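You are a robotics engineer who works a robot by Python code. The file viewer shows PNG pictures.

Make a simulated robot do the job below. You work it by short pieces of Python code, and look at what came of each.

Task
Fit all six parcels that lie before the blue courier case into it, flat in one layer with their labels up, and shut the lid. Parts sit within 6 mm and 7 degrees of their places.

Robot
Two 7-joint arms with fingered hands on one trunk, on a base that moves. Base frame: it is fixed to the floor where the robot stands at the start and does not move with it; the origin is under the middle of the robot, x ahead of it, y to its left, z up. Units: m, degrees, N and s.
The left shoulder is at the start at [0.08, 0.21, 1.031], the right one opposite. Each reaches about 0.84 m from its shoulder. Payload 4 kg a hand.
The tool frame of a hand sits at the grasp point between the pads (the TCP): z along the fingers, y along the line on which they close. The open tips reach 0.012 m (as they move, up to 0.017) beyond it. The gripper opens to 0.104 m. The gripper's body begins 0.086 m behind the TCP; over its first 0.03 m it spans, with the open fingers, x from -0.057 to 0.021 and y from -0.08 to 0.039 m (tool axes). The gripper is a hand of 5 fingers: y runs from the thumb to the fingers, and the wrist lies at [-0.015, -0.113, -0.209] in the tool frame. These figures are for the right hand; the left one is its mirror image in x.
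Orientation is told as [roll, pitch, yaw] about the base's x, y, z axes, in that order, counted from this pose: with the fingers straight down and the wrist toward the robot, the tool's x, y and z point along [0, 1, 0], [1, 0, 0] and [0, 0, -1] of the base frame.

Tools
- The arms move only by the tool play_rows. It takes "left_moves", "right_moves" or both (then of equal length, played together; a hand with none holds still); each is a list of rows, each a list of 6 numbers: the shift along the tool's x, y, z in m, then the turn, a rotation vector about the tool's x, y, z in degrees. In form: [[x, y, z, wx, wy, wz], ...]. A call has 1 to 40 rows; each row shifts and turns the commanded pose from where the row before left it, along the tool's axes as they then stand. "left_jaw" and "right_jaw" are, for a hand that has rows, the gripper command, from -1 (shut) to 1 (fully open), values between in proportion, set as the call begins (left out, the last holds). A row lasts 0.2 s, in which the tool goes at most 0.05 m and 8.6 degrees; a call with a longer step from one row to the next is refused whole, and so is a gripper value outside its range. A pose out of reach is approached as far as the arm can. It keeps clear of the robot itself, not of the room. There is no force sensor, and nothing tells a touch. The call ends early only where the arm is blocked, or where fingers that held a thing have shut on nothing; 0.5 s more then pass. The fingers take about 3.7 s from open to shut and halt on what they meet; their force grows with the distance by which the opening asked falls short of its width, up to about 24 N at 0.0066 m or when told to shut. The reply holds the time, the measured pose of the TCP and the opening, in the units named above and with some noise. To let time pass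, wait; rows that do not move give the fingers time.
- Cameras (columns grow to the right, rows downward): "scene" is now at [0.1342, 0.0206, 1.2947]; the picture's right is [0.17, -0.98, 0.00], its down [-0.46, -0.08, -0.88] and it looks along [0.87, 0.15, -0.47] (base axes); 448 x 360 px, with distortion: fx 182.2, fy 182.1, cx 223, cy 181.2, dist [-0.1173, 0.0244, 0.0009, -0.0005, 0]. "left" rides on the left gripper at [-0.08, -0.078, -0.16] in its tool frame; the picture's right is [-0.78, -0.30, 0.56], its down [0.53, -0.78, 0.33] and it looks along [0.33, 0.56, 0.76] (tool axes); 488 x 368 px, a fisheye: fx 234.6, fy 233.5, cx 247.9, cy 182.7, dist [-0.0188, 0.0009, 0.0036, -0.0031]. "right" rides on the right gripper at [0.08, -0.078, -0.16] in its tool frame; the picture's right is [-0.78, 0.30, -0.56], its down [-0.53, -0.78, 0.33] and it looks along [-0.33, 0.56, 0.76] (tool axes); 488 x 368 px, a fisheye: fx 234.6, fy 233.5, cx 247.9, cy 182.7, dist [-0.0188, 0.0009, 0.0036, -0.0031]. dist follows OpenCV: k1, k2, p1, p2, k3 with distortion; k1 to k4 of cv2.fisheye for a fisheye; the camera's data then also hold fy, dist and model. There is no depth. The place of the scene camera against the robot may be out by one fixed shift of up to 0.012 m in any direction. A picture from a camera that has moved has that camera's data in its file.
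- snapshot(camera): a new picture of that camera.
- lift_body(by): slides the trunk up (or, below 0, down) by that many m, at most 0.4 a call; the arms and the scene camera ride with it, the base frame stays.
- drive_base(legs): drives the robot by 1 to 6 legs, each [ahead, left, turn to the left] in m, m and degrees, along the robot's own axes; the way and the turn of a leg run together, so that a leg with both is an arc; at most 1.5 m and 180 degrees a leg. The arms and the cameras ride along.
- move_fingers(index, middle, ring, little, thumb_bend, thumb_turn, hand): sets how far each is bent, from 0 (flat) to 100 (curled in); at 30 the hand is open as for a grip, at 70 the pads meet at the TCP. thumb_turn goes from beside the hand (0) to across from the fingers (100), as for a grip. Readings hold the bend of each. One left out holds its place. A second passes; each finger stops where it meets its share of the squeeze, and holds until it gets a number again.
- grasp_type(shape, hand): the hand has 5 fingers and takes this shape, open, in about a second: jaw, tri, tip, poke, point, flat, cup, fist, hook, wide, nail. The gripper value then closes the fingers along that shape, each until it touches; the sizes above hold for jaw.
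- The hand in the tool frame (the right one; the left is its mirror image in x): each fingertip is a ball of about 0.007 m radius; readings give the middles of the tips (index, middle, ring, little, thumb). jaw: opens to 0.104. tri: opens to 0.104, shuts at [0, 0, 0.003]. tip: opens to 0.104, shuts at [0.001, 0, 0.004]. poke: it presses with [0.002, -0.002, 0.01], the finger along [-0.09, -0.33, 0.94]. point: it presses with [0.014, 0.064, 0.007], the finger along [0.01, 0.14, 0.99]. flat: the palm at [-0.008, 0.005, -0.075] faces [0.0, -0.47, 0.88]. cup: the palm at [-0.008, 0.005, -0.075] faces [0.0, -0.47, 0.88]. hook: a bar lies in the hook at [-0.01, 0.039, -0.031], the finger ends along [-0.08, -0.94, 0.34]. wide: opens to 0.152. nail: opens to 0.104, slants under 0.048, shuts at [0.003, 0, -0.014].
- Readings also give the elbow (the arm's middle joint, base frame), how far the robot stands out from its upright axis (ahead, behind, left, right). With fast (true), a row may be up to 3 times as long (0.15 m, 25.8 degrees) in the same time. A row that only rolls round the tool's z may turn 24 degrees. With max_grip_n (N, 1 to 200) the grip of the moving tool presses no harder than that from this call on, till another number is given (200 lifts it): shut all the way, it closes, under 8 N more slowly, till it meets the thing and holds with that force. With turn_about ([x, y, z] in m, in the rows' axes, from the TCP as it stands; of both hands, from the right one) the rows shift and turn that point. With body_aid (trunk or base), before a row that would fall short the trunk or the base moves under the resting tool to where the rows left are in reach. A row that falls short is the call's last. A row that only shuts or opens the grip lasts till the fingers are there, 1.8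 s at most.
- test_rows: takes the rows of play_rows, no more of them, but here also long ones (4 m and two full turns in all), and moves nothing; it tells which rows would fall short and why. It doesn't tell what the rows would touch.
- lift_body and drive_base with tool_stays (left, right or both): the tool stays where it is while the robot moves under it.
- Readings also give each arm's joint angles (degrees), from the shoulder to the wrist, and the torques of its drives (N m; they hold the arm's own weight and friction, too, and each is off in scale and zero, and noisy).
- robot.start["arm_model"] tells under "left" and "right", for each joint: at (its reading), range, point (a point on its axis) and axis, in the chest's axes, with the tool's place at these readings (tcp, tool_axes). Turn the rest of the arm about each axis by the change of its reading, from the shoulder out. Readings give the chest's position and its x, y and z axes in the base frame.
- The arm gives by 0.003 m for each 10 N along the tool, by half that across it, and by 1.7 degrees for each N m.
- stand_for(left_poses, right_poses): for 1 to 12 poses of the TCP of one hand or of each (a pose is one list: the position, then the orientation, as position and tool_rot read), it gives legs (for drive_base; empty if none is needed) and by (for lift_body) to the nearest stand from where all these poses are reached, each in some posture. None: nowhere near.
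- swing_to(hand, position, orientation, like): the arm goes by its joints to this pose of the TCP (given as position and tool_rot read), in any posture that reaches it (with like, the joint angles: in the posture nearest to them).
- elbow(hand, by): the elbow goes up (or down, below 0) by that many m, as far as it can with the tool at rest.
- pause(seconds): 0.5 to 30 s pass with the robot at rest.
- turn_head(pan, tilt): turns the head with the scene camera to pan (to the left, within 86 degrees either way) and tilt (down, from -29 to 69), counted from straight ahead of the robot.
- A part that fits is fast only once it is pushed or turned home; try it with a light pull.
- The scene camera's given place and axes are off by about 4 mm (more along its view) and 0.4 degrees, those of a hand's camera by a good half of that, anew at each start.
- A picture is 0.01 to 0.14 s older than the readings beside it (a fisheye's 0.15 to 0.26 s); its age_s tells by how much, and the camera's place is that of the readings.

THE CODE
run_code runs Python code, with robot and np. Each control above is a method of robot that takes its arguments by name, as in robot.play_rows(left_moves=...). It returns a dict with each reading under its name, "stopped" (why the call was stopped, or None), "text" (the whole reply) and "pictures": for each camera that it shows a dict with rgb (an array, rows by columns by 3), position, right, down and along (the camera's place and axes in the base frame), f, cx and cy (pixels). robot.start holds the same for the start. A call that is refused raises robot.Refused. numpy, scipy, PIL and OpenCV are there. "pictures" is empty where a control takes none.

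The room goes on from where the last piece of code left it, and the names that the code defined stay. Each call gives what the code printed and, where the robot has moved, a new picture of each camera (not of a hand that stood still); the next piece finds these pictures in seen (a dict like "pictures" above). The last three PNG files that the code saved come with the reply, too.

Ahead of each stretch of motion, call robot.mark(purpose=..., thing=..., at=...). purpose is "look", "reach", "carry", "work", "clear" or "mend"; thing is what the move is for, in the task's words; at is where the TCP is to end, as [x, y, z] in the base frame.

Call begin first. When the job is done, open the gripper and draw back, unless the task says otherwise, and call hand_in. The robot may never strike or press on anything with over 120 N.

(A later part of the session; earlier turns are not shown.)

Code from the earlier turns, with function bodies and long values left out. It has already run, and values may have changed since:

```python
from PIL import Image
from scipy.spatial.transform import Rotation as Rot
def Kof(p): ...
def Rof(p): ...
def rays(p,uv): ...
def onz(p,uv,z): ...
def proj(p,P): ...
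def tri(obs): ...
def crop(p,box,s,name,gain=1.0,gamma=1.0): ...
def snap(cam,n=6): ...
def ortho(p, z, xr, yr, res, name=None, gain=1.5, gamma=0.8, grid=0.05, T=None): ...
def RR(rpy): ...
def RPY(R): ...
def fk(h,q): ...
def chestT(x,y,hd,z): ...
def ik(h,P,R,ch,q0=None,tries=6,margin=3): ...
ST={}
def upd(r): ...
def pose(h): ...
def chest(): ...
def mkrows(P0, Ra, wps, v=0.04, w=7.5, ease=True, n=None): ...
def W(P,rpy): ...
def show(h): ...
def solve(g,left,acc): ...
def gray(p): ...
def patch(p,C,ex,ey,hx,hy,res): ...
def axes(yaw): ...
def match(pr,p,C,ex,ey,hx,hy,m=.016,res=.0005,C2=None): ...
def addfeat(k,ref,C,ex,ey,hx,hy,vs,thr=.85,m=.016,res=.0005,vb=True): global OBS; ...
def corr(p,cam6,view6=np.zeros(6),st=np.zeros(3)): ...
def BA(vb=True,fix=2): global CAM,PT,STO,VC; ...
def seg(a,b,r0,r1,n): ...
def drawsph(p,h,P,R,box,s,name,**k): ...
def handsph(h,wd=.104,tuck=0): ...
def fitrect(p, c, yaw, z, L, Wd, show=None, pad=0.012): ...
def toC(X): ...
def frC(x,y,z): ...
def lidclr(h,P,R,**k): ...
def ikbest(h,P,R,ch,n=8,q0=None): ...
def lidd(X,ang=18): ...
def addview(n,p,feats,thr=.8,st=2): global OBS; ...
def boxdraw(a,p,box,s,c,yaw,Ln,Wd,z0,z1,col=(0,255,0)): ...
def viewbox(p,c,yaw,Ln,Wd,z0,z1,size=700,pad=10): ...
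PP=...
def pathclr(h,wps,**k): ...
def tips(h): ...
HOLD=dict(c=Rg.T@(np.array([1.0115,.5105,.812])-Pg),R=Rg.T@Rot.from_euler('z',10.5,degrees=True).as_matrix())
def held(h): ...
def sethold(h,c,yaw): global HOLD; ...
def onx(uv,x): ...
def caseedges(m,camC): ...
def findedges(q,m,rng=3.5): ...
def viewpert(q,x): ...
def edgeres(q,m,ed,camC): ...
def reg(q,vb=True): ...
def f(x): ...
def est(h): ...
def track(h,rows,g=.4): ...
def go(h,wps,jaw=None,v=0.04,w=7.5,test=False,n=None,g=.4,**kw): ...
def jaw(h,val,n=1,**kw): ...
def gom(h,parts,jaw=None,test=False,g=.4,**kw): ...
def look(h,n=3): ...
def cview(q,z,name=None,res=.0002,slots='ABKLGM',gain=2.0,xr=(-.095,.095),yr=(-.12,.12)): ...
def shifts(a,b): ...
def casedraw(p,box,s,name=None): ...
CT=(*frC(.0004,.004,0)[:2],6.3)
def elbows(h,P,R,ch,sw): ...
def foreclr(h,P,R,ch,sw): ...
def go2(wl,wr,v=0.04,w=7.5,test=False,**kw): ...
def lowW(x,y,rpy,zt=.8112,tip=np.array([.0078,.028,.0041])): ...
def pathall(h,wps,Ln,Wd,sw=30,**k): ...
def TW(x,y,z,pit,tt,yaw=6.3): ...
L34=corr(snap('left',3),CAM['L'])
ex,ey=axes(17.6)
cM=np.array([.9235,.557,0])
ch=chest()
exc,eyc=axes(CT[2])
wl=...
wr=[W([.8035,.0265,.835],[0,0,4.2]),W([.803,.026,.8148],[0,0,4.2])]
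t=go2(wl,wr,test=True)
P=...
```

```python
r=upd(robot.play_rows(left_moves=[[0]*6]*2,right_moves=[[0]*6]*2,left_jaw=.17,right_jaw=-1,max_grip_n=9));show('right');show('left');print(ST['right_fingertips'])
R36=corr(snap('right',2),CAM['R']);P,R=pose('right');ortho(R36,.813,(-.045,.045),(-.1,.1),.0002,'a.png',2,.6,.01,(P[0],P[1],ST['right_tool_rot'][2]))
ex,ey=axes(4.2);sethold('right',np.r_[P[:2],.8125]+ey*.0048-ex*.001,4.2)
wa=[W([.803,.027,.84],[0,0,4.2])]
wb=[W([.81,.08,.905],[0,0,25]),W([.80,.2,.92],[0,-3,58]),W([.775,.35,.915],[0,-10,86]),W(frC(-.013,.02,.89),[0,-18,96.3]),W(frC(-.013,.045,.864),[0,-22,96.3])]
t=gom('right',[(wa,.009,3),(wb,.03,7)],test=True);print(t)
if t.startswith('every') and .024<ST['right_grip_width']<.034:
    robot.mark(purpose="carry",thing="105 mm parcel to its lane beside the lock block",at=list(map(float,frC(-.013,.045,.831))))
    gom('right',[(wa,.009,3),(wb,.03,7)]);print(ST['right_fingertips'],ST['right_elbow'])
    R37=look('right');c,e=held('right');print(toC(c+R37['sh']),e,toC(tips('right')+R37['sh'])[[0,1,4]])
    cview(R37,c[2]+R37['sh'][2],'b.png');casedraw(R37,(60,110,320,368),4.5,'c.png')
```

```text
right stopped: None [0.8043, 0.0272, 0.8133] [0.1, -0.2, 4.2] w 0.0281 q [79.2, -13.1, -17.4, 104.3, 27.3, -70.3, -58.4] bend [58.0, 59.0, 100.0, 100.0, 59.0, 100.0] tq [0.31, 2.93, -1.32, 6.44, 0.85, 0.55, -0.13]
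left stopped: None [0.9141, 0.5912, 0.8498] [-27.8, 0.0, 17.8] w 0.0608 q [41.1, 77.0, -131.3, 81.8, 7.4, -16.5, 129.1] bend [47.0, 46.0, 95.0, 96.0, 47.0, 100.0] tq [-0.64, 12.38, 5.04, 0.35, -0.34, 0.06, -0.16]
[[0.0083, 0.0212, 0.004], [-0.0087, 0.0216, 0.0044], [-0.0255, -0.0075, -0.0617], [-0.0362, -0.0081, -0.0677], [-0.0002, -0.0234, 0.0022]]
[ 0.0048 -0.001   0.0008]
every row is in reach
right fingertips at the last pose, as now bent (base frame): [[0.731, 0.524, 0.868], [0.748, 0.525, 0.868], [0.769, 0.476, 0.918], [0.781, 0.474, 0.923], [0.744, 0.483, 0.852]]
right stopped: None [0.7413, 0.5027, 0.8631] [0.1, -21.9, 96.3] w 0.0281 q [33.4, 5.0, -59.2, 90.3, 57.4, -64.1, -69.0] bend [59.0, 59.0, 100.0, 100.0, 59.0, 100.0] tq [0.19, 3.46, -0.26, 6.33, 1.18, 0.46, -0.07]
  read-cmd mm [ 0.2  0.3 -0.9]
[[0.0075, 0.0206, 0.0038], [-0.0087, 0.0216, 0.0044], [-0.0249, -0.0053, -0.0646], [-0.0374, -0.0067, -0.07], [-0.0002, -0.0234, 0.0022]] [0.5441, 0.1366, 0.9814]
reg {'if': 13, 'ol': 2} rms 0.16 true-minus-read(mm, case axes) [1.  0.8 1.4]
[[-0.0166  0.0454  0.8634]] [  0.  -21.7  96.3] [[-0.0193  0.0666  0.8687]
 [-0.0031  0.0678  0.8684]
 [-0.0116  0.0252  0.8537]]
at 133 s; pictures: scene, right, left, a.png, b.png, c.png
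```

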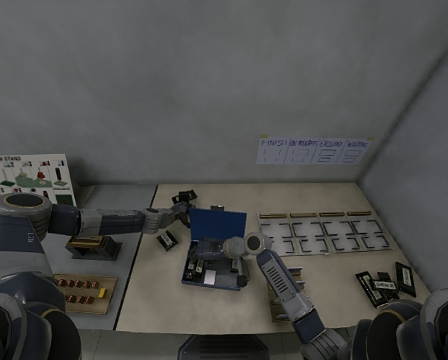

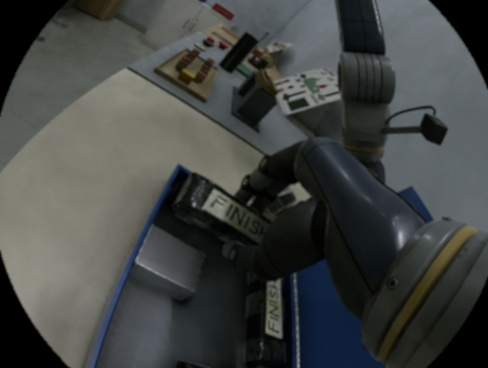

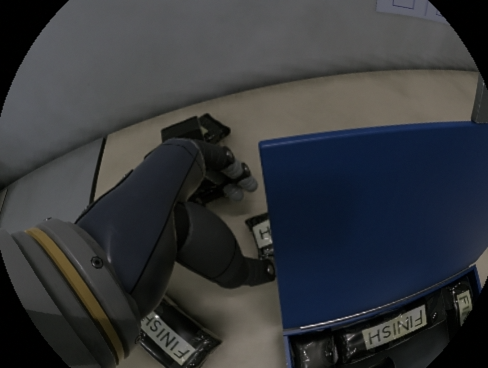

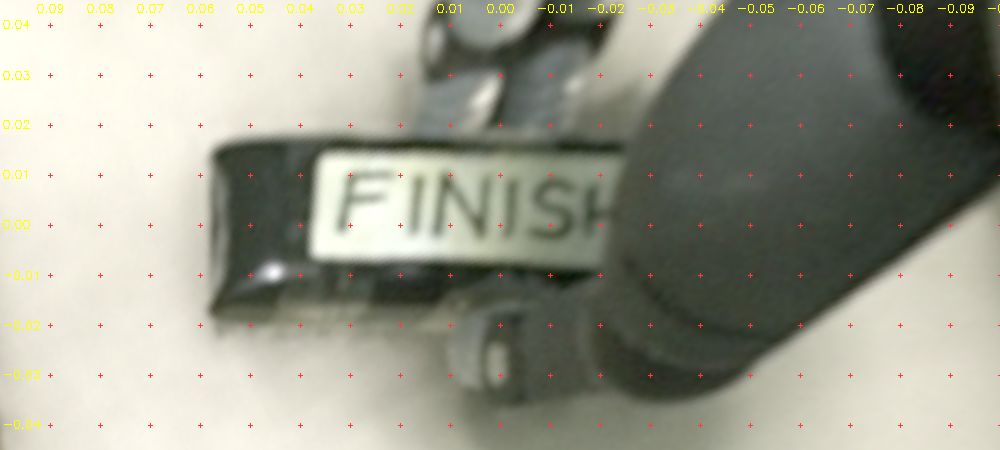

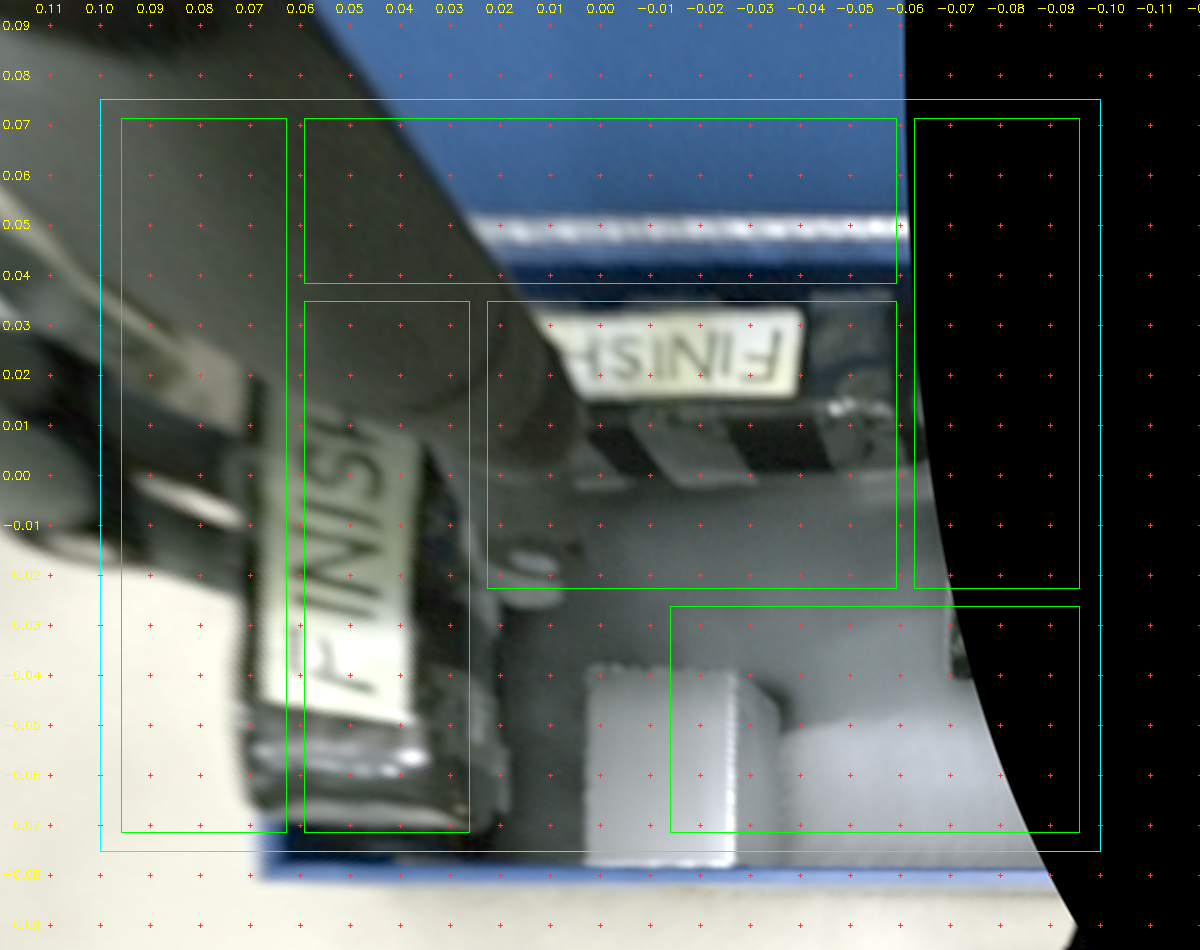

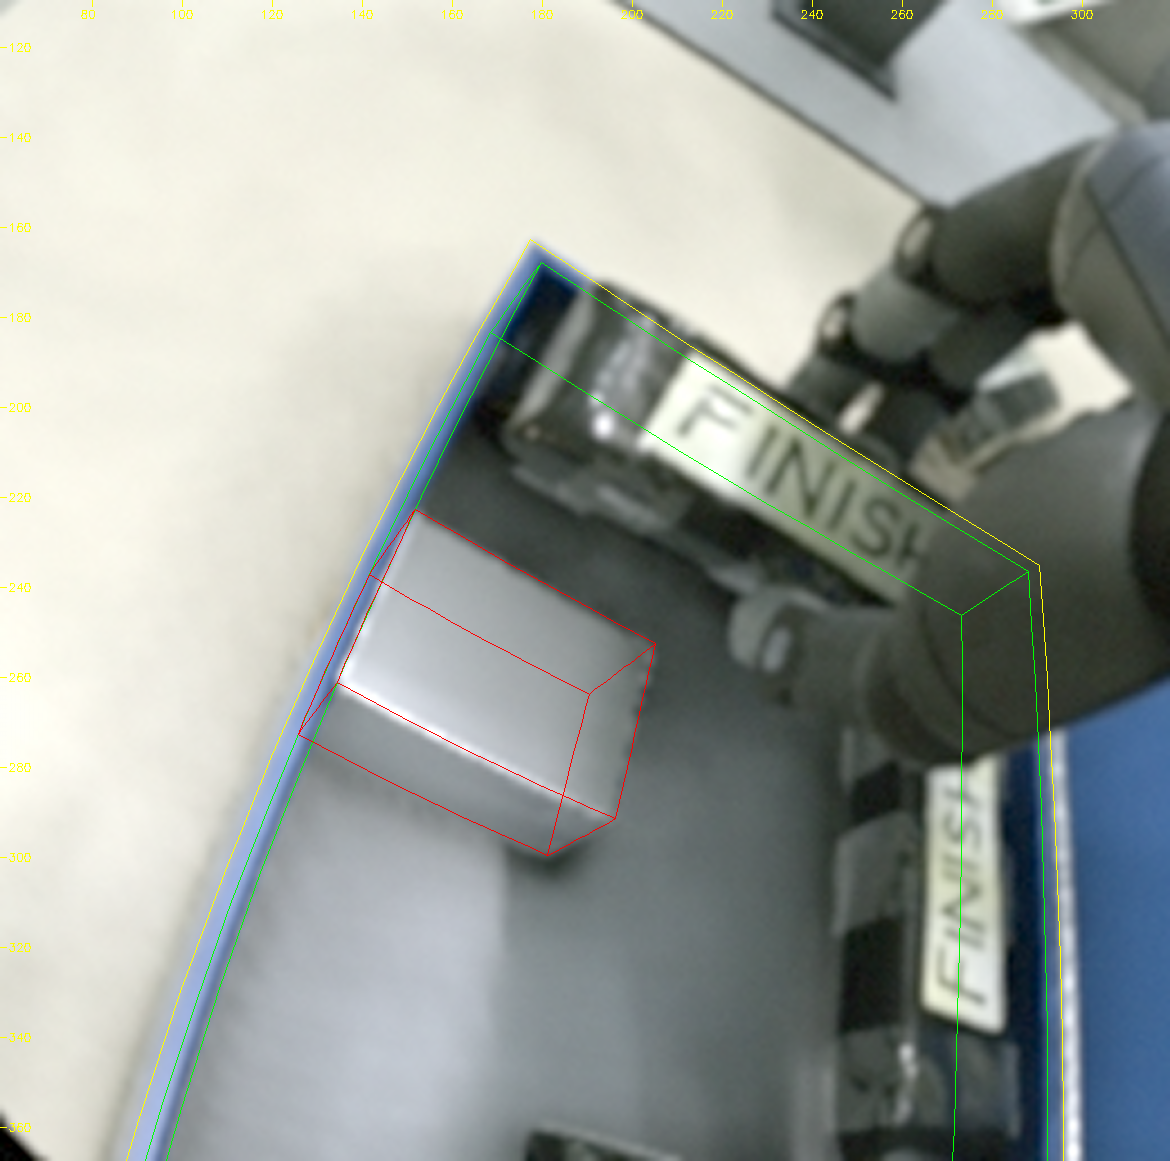

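```python
ft=np.mean(np.array(ST['right_fingertips'])[:2],0);P,R=pose('right');off=est('right')[0]-P-R37['sh']
Rn=RR([0,-26,96.3]);T=frC(-.0122,.0648,.8395)-Rn@ft
print(toC(T+Rn@HOLD['c']),toC(T+Rn@np.array(ST['right_fingertips'][4])))
go('right',[(T+off+[0,0,.015],Rn),(T+off,Rn)],v=.007,w=3)
R38=look('right',2);c,e=held('right');print(toC(c+R38['sh']),e,toC(tips('right')+R38['sh'])[[0,1,4]],ST['right_fingertips'])
casedraw(R38,(60,110,320,368),4.5,'a.png');
```

```text
[[-0.0176  0.0435  0.8328]] [[-0.0126  0.024   0.8217]]
right stopped: None [0.7402, 0.5017, 0.8336] [0.2, -25.9, 96.1] w 0.028 q [35.5, 1.9, -56.9, 83.6, 63.9, -62.7, -81.6] bend [59.0, 59.0, 100.0, 100.0, 59.0, 100.0] tq [0.18, 3.26, -0.48, 6.24, 1.14, 0.24, -0.15]
  read-cmd mm [-0.2  1.3  0.5]
reg {'if': 14, 'ol': 9} rms 0.21 true-minus-read(mm, case axes) [0.4 0.8 1.9]
[[-0.0183  0.0447  0.8343]] [  0.0998 -25.7     96.1004] [[-0.021   0.0654  0.8411]
 [-0.0038  0.0663  0.8415]
 [-0.0134  0.0251  0.8233]] [[0.0075, 0.0206, 0.0038], [-0.0097, 0.0216, 0.0038], [-0.025, -0.0043, -0.066], [-0.0374, -0.0067, -0.07], [-0.0002, -0.0234, 0.0022]]
at 134 s; pictures: scene, right, a.png
```

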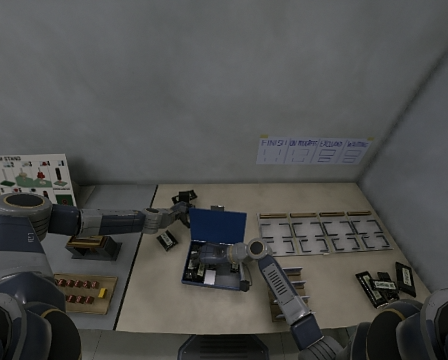

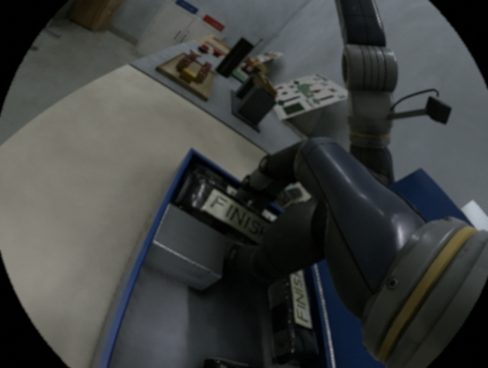

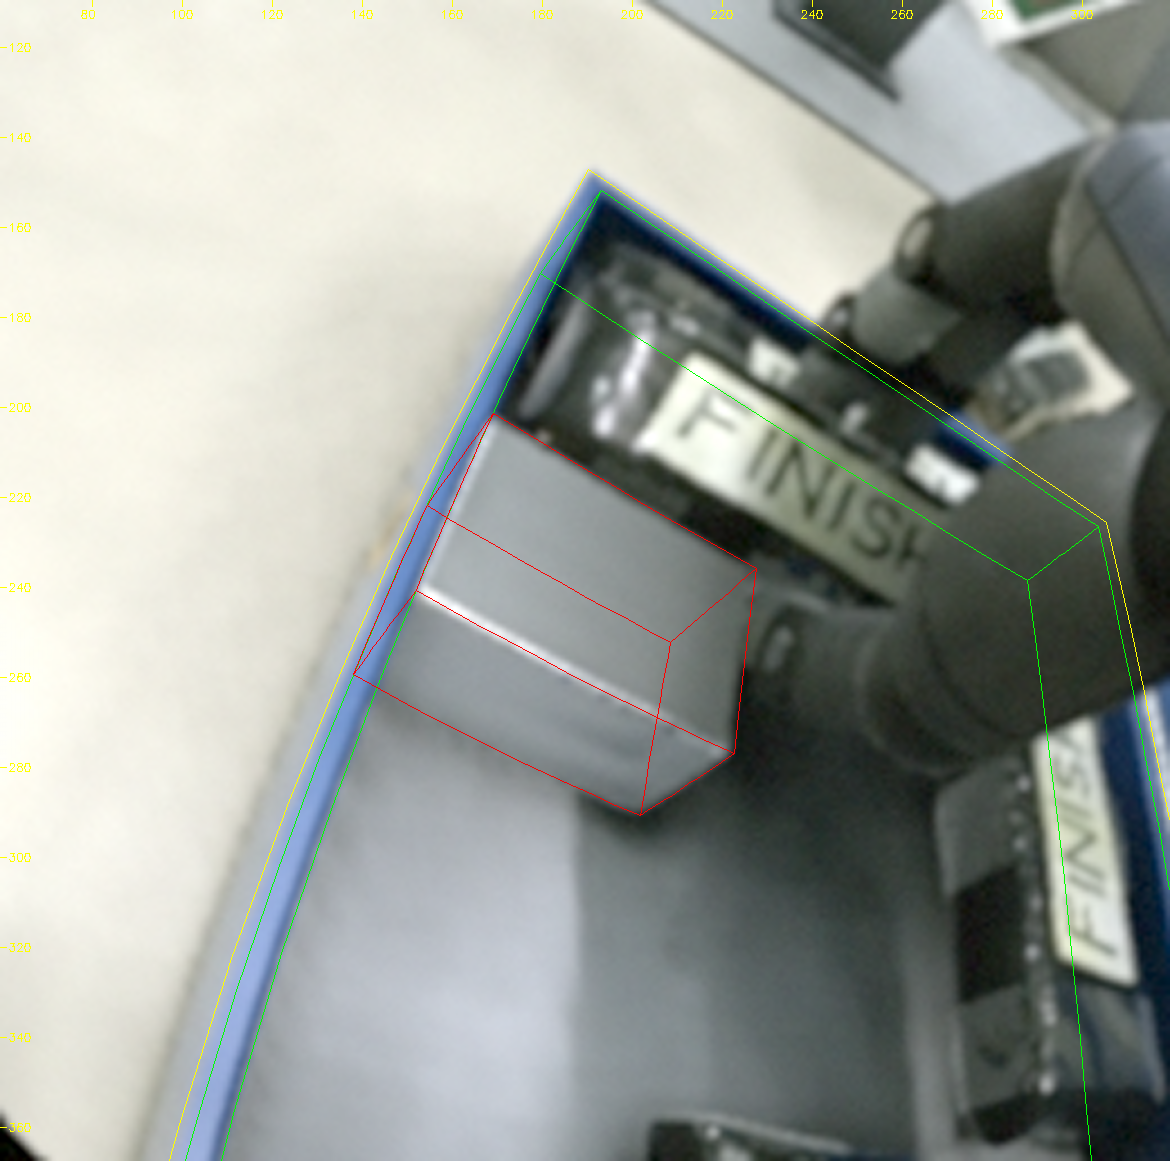

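```python
P,R=est('right');go('right',[(P+[0,0,-.002],R)],n=1)
jaw('right',-.08,2,max_grip_n=7)
R39=look('right',2);cview(R39,.828,'a.png');crop(R39,(60,110,320,368),4.5,'b.png',2,.6);
```

```text
right stopped: None [0.7398, 0.5014, 0.8315] [0.3, -25.9, 96.0] w 0.028 q [35.5, 1.8, -56.9, 83.1, 64.1, -62.5, -82.1] bend [59.0, 59.0, 100.0, 100.0, 59.0, 100.0] tq [0.43, 3.41, -0.42, 6.26, 1.31, 0.25, -0.11]
  read-cmd mm [-0.5  0.5  0.2]
right stopped: None [0.7405, 0.5008, 0.8321] [0.3, -26.0, 96.2] w 0.048 q [35.5, 1.9, -56.9, 83.2, 64.0, -62.5, -81.9] bend [51.0, 51.0, 95.0, 96.0, 52.0, 100.0] tq [0.68, 3.22, -0.33, 5.26, 0.64, 0.08, -0.15]
[[0.0077, 0.0313, 0.004], [-0.0079, 0.031, 0.0038], [-0.0252, -0.007, -0.056], [-0.0357, -0.0078, -0.0629], [-0.0003, -0.0313, 0.0031]]
  read-cmd mm [ 0.4 -0.3  0.7]
reg {'if': 14, 'ol': 9} rms 0.18 true-minus-read(mm, case axes) [1.  0.3 1. ]
at 137 s; pictures: scene, right, a.png, b.png
```

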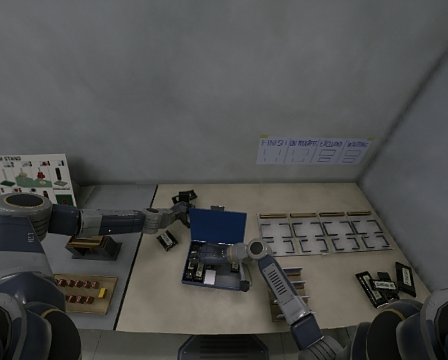

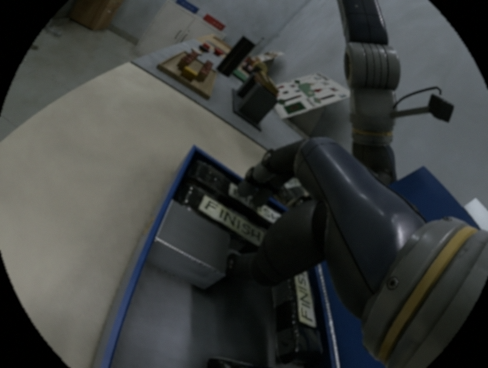

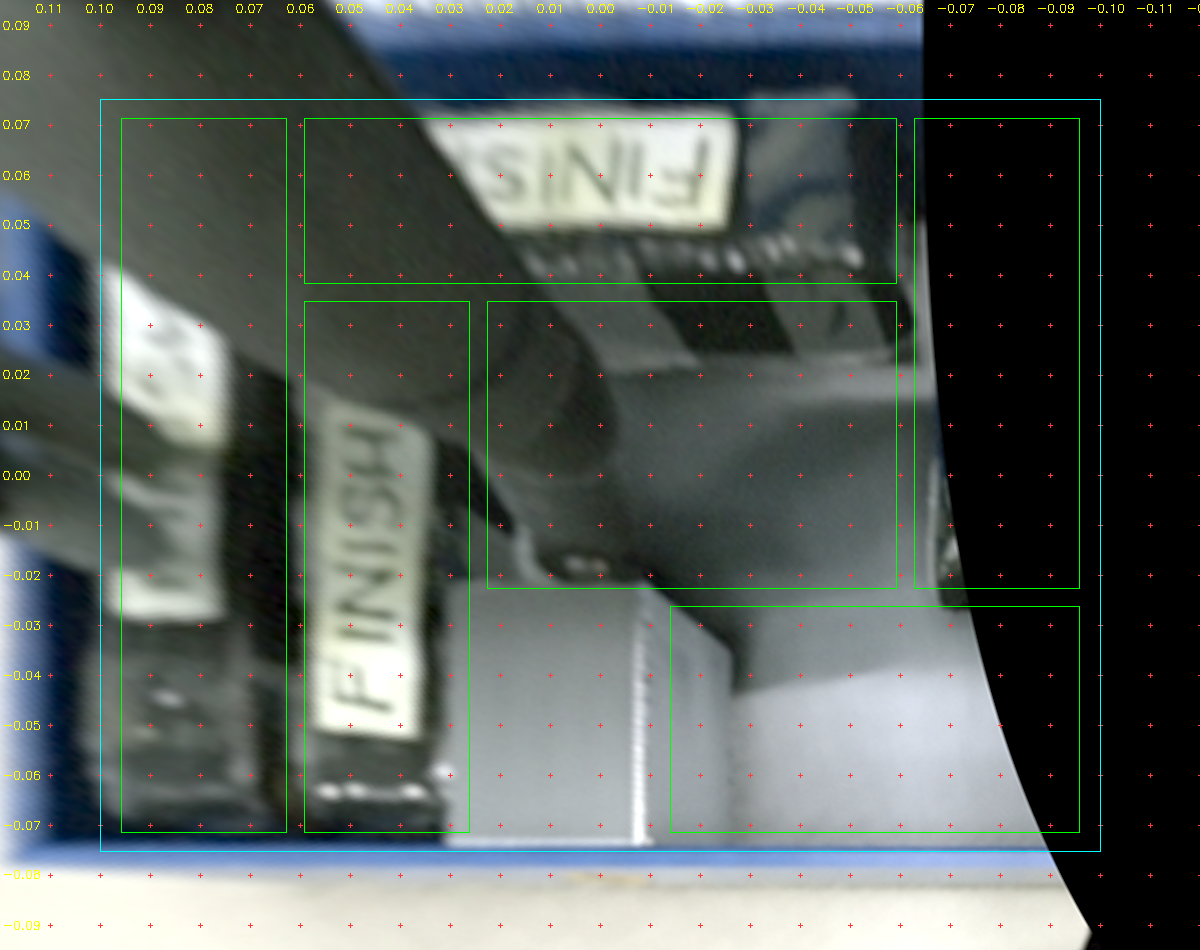

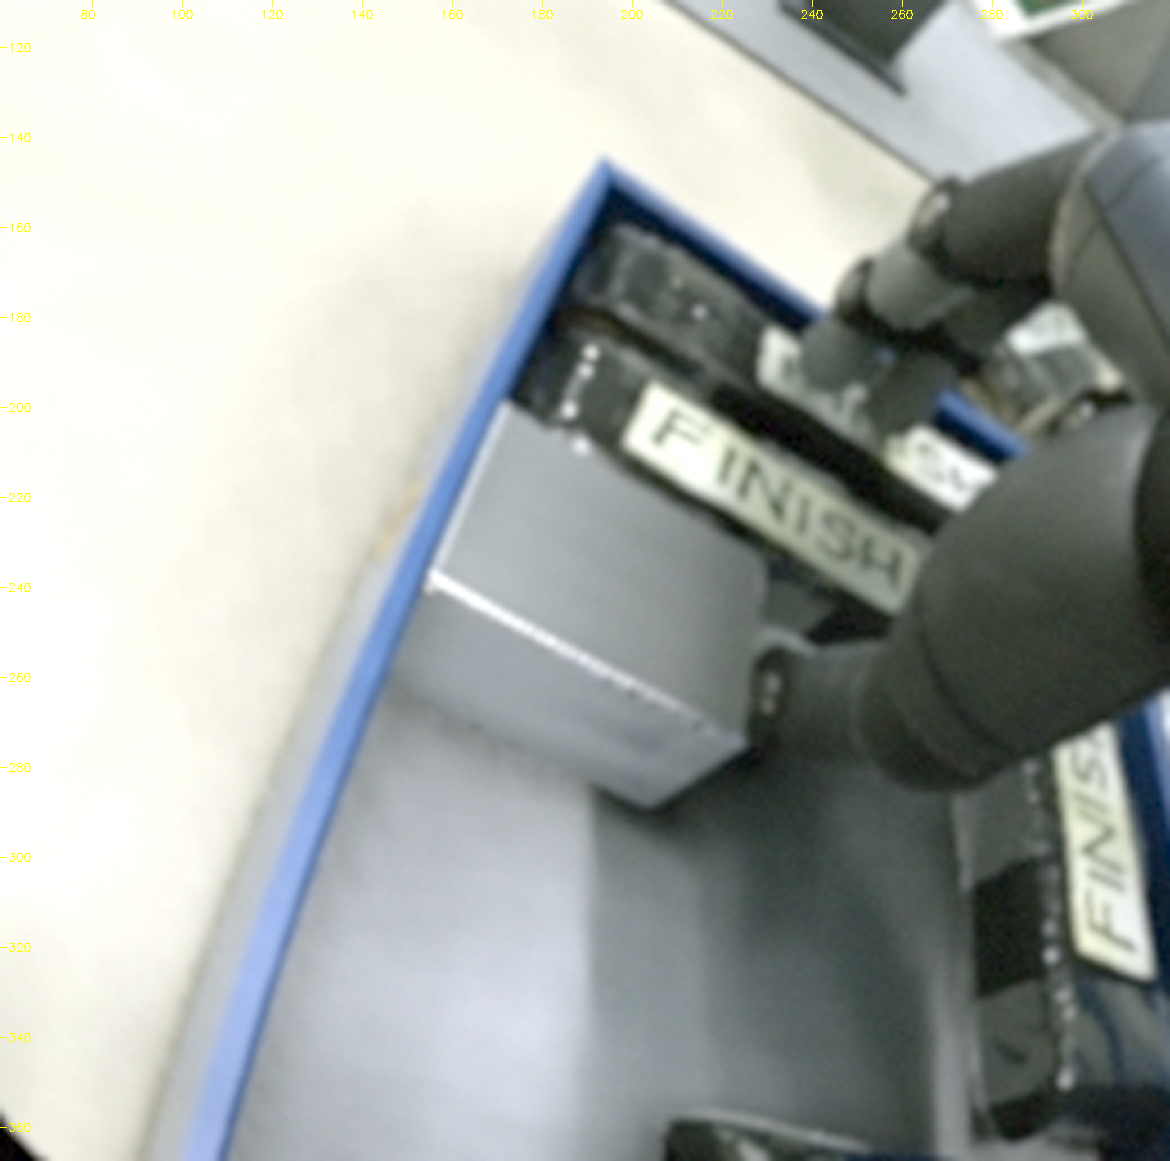

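```python
ex,ey=axes(17.6);P,R=est('right')
wr=[(P+[.002,-.005,.04],R),W([.765,.38,.93],[0,-18,96]),W([.80,.235,.95],[0,-10,96])]
wl=[W(cM+ey*.02+[0,0,.828],[-28,0,17.6]),W(cM+ey*.0135+[0,0,.8178],[-28,0,17.6])]
print(pathclr('left',wl,wd=.061,tuck=2),pathclr('right',wr,wd=.05,tuck=2));t=go2(wl,wr,test=True);print(t)
if t.startswith('every'):
    robot.mark(purpose="reach",thing="80 by 44 mm parcel at the lid's corner",at=list(map(float,wl[-1][0])))
    go2(wl,wr,v=.04);print(tips('left')[[0,1,4]])
    L40=corr(snap('left',3),CAM['L']);R40=look('right')
    crop(L40,(170,140,310,300),6,'a.png',2,.6);cview(R40,.83,'b.png')
```

```text
(14, [0.004, -0.042, -0.12]) (45, [-0.048, 0.03, -0.025])
every row is in reach
left fingertips at the last pose, as now bent (base frame): [[0.957, 0.573, 0.818], [0.954, 0.587, 0.81], [0.898, 0.614, 0.856], [0.893, 0.626, 0.856], [0.883, 0.557, 0.815]]
right fingertips at the last pose, as now bent (base frame): [[0.789, 0.264, 0.951], [0.805, 0.266, 0.951], [0.827, 0.22, 1.003], [0.838, 0.219, 1.009], [0.804, 0.204, 0.941]]
left stopped: None [0.9189, 0.5711, 0.8177] [-27.7, -0.1, 17.8] w 0.0608 q [38.1, 70.4, -129.7, 76.5, 4.1, -17.7, 129.2] bend [47.0, 46.0, 95.0, 96.0, 47.0, 100.0] tq [-0.52, 11.94, 5.23, 0.85, -0.36, 0.04, -0.13]
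  read-cmd mm [-0.5  1.2 -0.1]
right stopped: None [0.7992, 0.2328, 0.9494] [-0.3, -10.2, 95.9] w 0.048 q [61.7, 14.8, -41.2, 105.2, 63.0, -113.7, -76.4] bend [51.0, 51.0, 95.0, 96.0, 51.0, 100.0] tq [-0.31, 7.14, -0.15, 4.61, 0.94, 0.41, -0.06]
  read-cmd mm [-0.8 -2.2 -0.6]
[[0.957  0.574  0.8188]
 [0.9531 0.5886 0.8103]
 [0.8833 0.5585 0.8155]]
reg {'fb': 9, 'ir': 19, 'of': 18, 'ol': 16} rms 0.53 true-minus-read(mm, case axes) [ 0.7 -0.4  0.4]
at 139 s; pictures: scene, right, left, a.png, b.png
```

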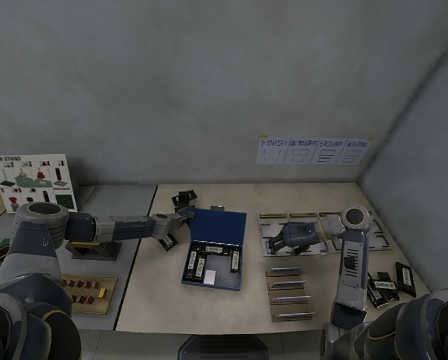

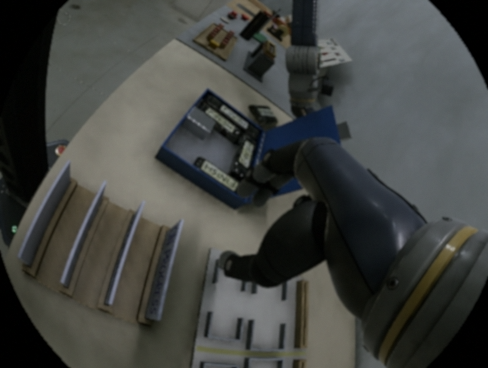

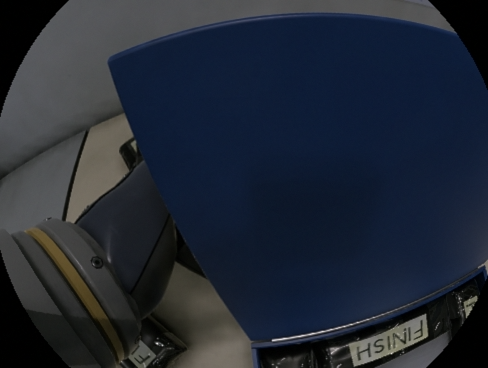

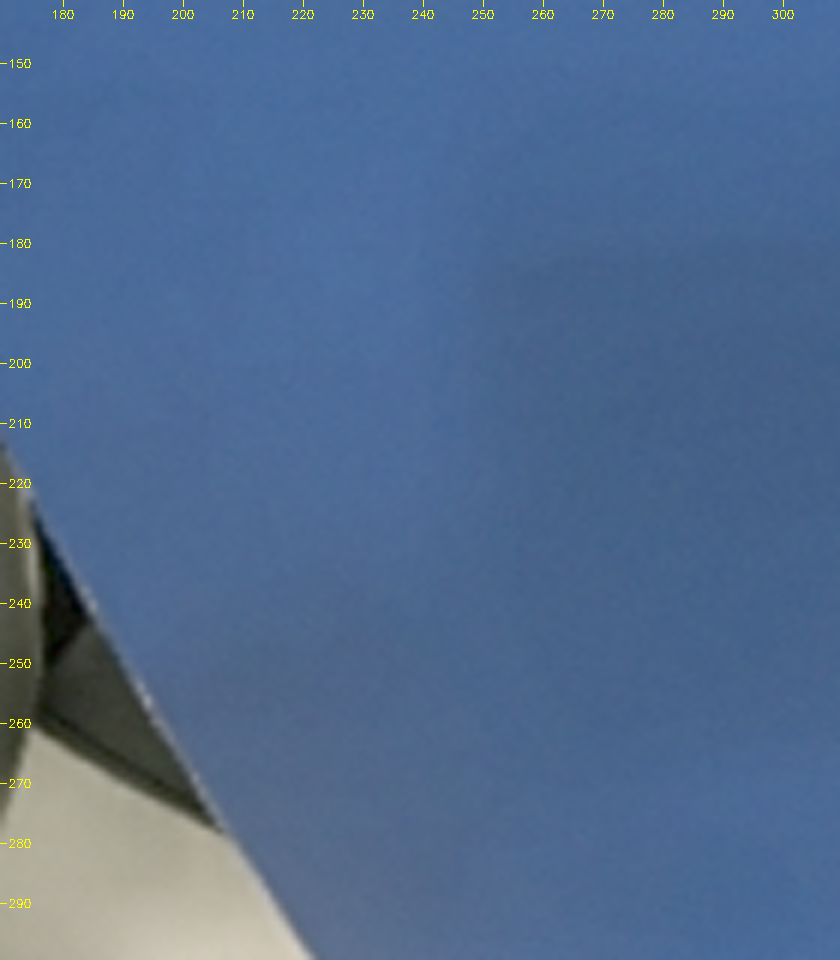

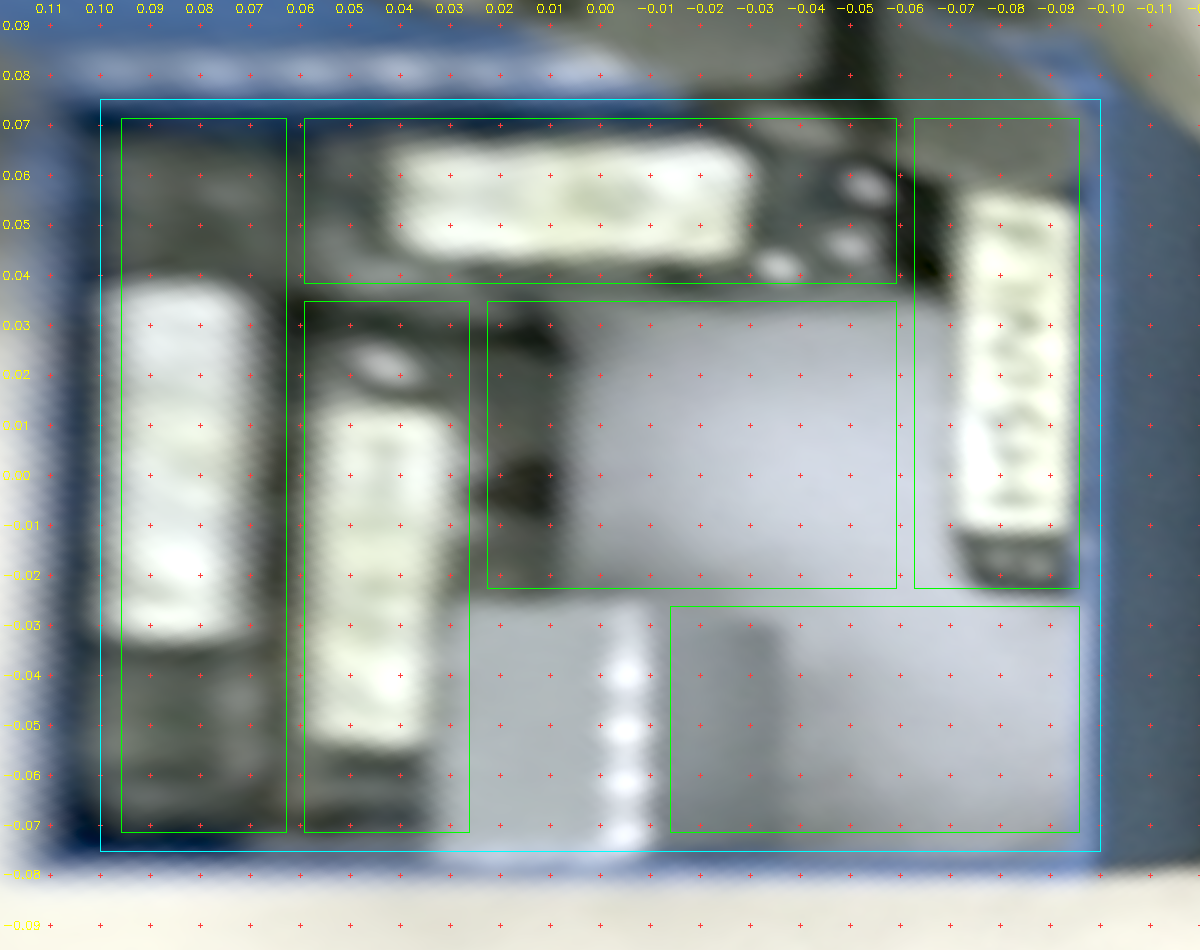

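```python
jaw('left',-1,2,max_grip_n=9)
if .037<ST['left_grip_width']<.047:
    sethold('left',cM+ey*.002+[0,0,.8145],17.6)
    robot.mark(purpose="carry",thing="80 by 44 mm parcel to the front right pocket",at=list(map(float,frC(-.049,-.043,.833))))
    wl=[W(cM+ey*.025+[0,0,.828],[-28,0,17.6]),W(cM+ey*.07+[0,0,.842],[-28,0,17.6])];print(pathclr('left',wl,wd=.045,tuck=2))
    go('left',wl,v=.01);print(ST['left_fingertips'])
    L41=corr(snap('left',3),CAM['L']);c,e=held('left');print(c,e)
    Image.fromarray(viewbox(L41,c,e[2],.081,.044,c[2]-.0115,c[2]+.0115,900,30)).save('a.png')
```

```text
left stopped: None [0.9188, 0.571, 0.8178] [-28.0, 0.0, 17.8] w 0.0404 q [38.1, 70.4, -129.7, 76.5, 4.1, -17.7, 129.2] bend [55.0, 55.0, 99.0, 100.0, 55.0, 100.0] tq [-1.22, 12.08, 4.55, 0.96, -0.32, 0.13, -0.18]
[[-0.0085, 0.0263, 0.0041], [0.0086, 0.0272, 0.0039], [0.0248, -0.0065, -0.0617], [0.0368, -0.007, -0.0668], [-0.0009, -0.0291, 0.0029]]
  read-cmd mm [-0.4  0.6  0. ]
[-0.0097  0.0002  0.0089]
(17, [-0.003, -0.03, -0.09])
left stopped: None [0.9032, 0.6244, 0.8429] [-28.4, 0.2, 17.3] w 0.0402 q [46.6, 76.1, -131.8, 80.1, 5.3, -10.8, 126.9] bend [55.0, 55.0, 100.0, 100.0, 55.0, 100.0] tq [-1.24, 12.95, 5.27, 0.6, -0.18, 0.09, -0.1]
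  read-cmd mm [0.9 0.7 0.9]
[[-0.0085, 0.0263, 0.0041], [0.0086, 0.0272, 0.0039], [0.0248, -0.0051, -0.0651], [0.0376, -0.0055, -0.0701], [-0.0009, -0.0291, 0.0029]]
[0.9072 0.6122 0.8397] [-0.4007  0.1986 17.1   ]
at 143 s; pictures: scene, left, a.png
```

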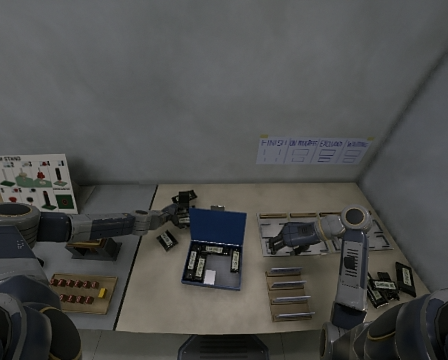

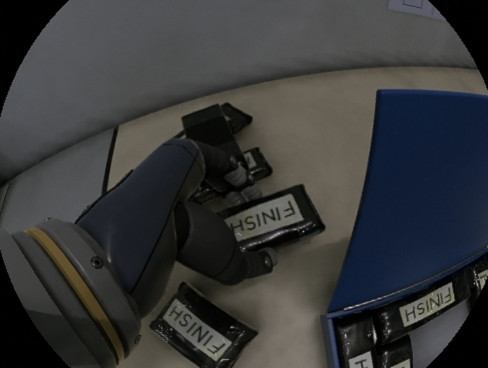

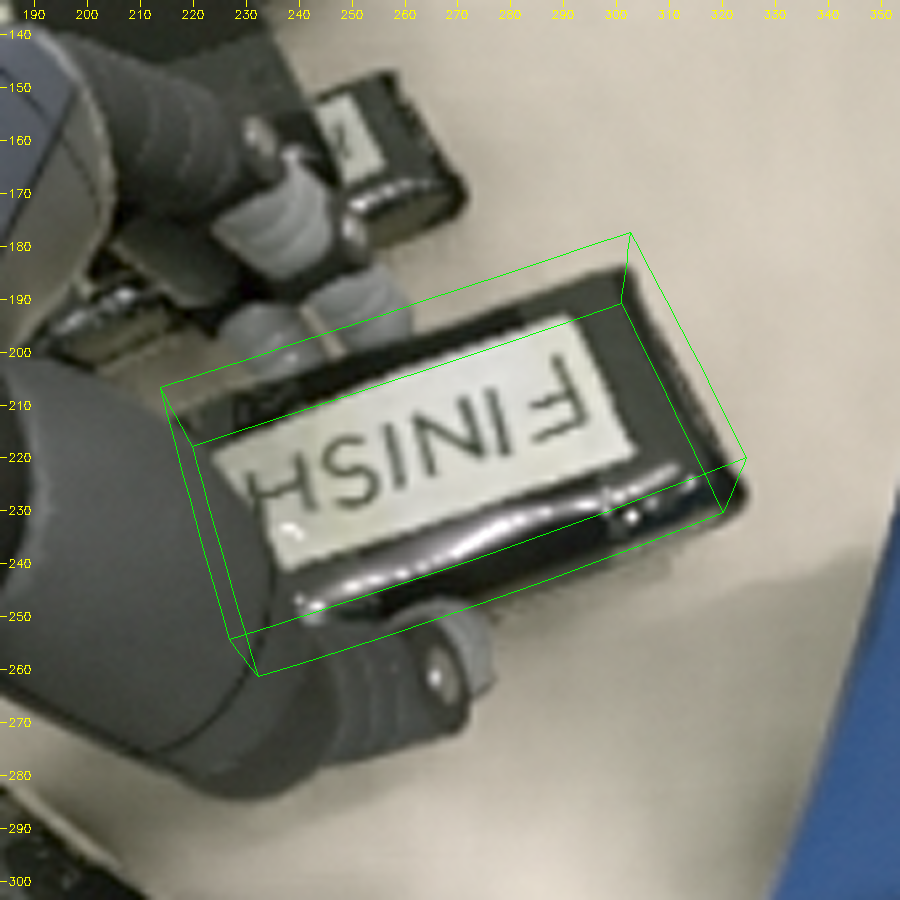

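```python
HOLD['c']=HOLD['c']+np.array([-.0007,-.001,0])
Rn=RR([-27,20,6.3]);Th=frC(-.0488,-.056,.866)-Rn@HOLD['c']
wl=[W([.865,.64,.875],[-28,2,16]),W([.79,.61,.895],[-28,8,13]),W([.73,.50,.895],[-27,16,8]),(Th+[0,0,.012],Rn),(Th,Rn)]
print(pathall('left',wl,.105,.045,wd=.045,tuck=2));t=go('left',wl,v=.028,test=True);print(t)
S_=handsph('left',.045,2);Xl=S_[:,:3]@Rn.T+Th;Sr=handsph('right',.05,2);Xr=Sr[:,:3]@pose('right')[1].T+pose('right')[0]
print('hands gap',(np.linalg.norm(Xl[:,None]-Xr[None],axis=2)-S_[:,3:]-Sr[:,3]).min())
```

```text
((24, [-0.01, 0.044, -0.022]), 154, 0)
every row is in reach
left fingertips at the last pose, as now bent (base frame): [[0.743, 0.404, 0.859], [0.738, 0.42, 0.852], [0.722, 0.464, 0.913], [0.719, 0.476, 0.913], [0.688, 0.407, 0.875]]
hands gap 0.1535990720609957
at 143 s; pictures: scene
```

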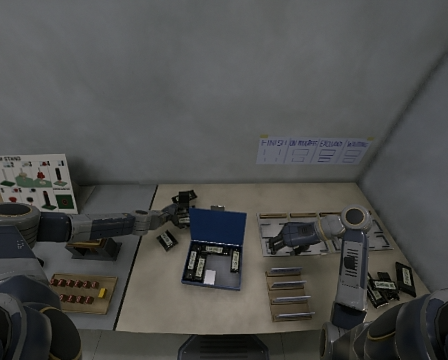

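```python
def heldclr(h,wps,Ln,Wd):
    P,R=est(h);b=[];pts=np.array([[j*Wd/2,i*Ln/2,z] for i in np.linspace(-1,1,7) for j in(-1,0,1) for z in(-.012,.012)])@HOLD['R'].T+HOLD['c']
    for r in mkrows(P,R,wps,.006,2):
        P=P+R@np.array(r[:3]);R=R@Rot.from_rotvec(r[3:],degrees=True).as_matrix();b.append(lidd(pts@R.T+P).min())
    return round(min(b)*1000)
wl=[W([.885,.66,.868],[-28,2,16]),W([.80,.655,.89],[-28,7,13]),W([.74,.57,.895],[-27,13,10]),W([.715,.47,.888],[-27,18,7]),(Th+[0,0,.008],Rn),(Th,Rn)]
c=heldclr('left',wl,.082,.045);t=go('left',wl,v=.028,test=True);print(c,t)
if c>15 and t.startswith('every'):
    go('left',wl,v=.028);print(ST['left_fingertips'])
    L42=look('left');c,e=held('left');print(toC(c+L42['sh']),e,toC(tips('left')+L42['sh'])[[0,1,4]])
    cview(L42,c[2]+L42['sh'][2],'a.png');casedraw(L42,(130,60,440,368),4,'b.png');R42=look('right');crop(R42,(150,50,290,210),7,'c.png',2,.6)
```

```text
25 every row is in reach
left fingertips at the last pose, as now bent (base frame): [[0.743, 0.404, 0.859], [0.739, 0.419, 0.851], [0.722, 0.463, 0.913], [0.719, 0.476, 0.913], [0.689, 0.406, 0.875]]
left stopped: None [0.7163, 0.4104, 0.8673] [-27.1, 19.6, 6.2] w 0.0392 q [25.6, 81.0, -136.0, 112.0, 23.6, -37.3, 132.6] bend [54.0, 54.0, 100.0, 100.0, 54.0, 100.0] tq [-0.48, 9.53, 4.41, 2.5, -0.56, 0.31, -0.16]
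  read-cmd mm [-0.7 -1.1 -1.4]
[[-0.0085, 0.0263, 0.0041], [0.0079, 0.0271, 0.0044], [0.0261, -0.0039, -0.0662], [0.0376, -0.0055, -0.0701], [-0.0009, -0.0291, 0.0029]]
reg {'of': 5, 'ol': 5, 'or': 14} rms 0.12 true-minus-read(mm, case axes) [ 1.4 -1.4  1.3]
[[-0.0482 -0.0584  0.8659]] [ 0.8288 19.603   5.9877] [[-0.0215 -0.0546  0.86  ]
 [-0.0233 -0.0401  0.8525]
 [-0.0745 -0.0472  0.8764]]
reg {'fb': 8, 'ir': 13, 'of': 5, 'ol': 4} rms 0.33 true-minus-read(mm, case axes) [ 0.5 -0.8 -1.5]
at 147 s; pictures: scene, left, a.png, b.png, c.png
```

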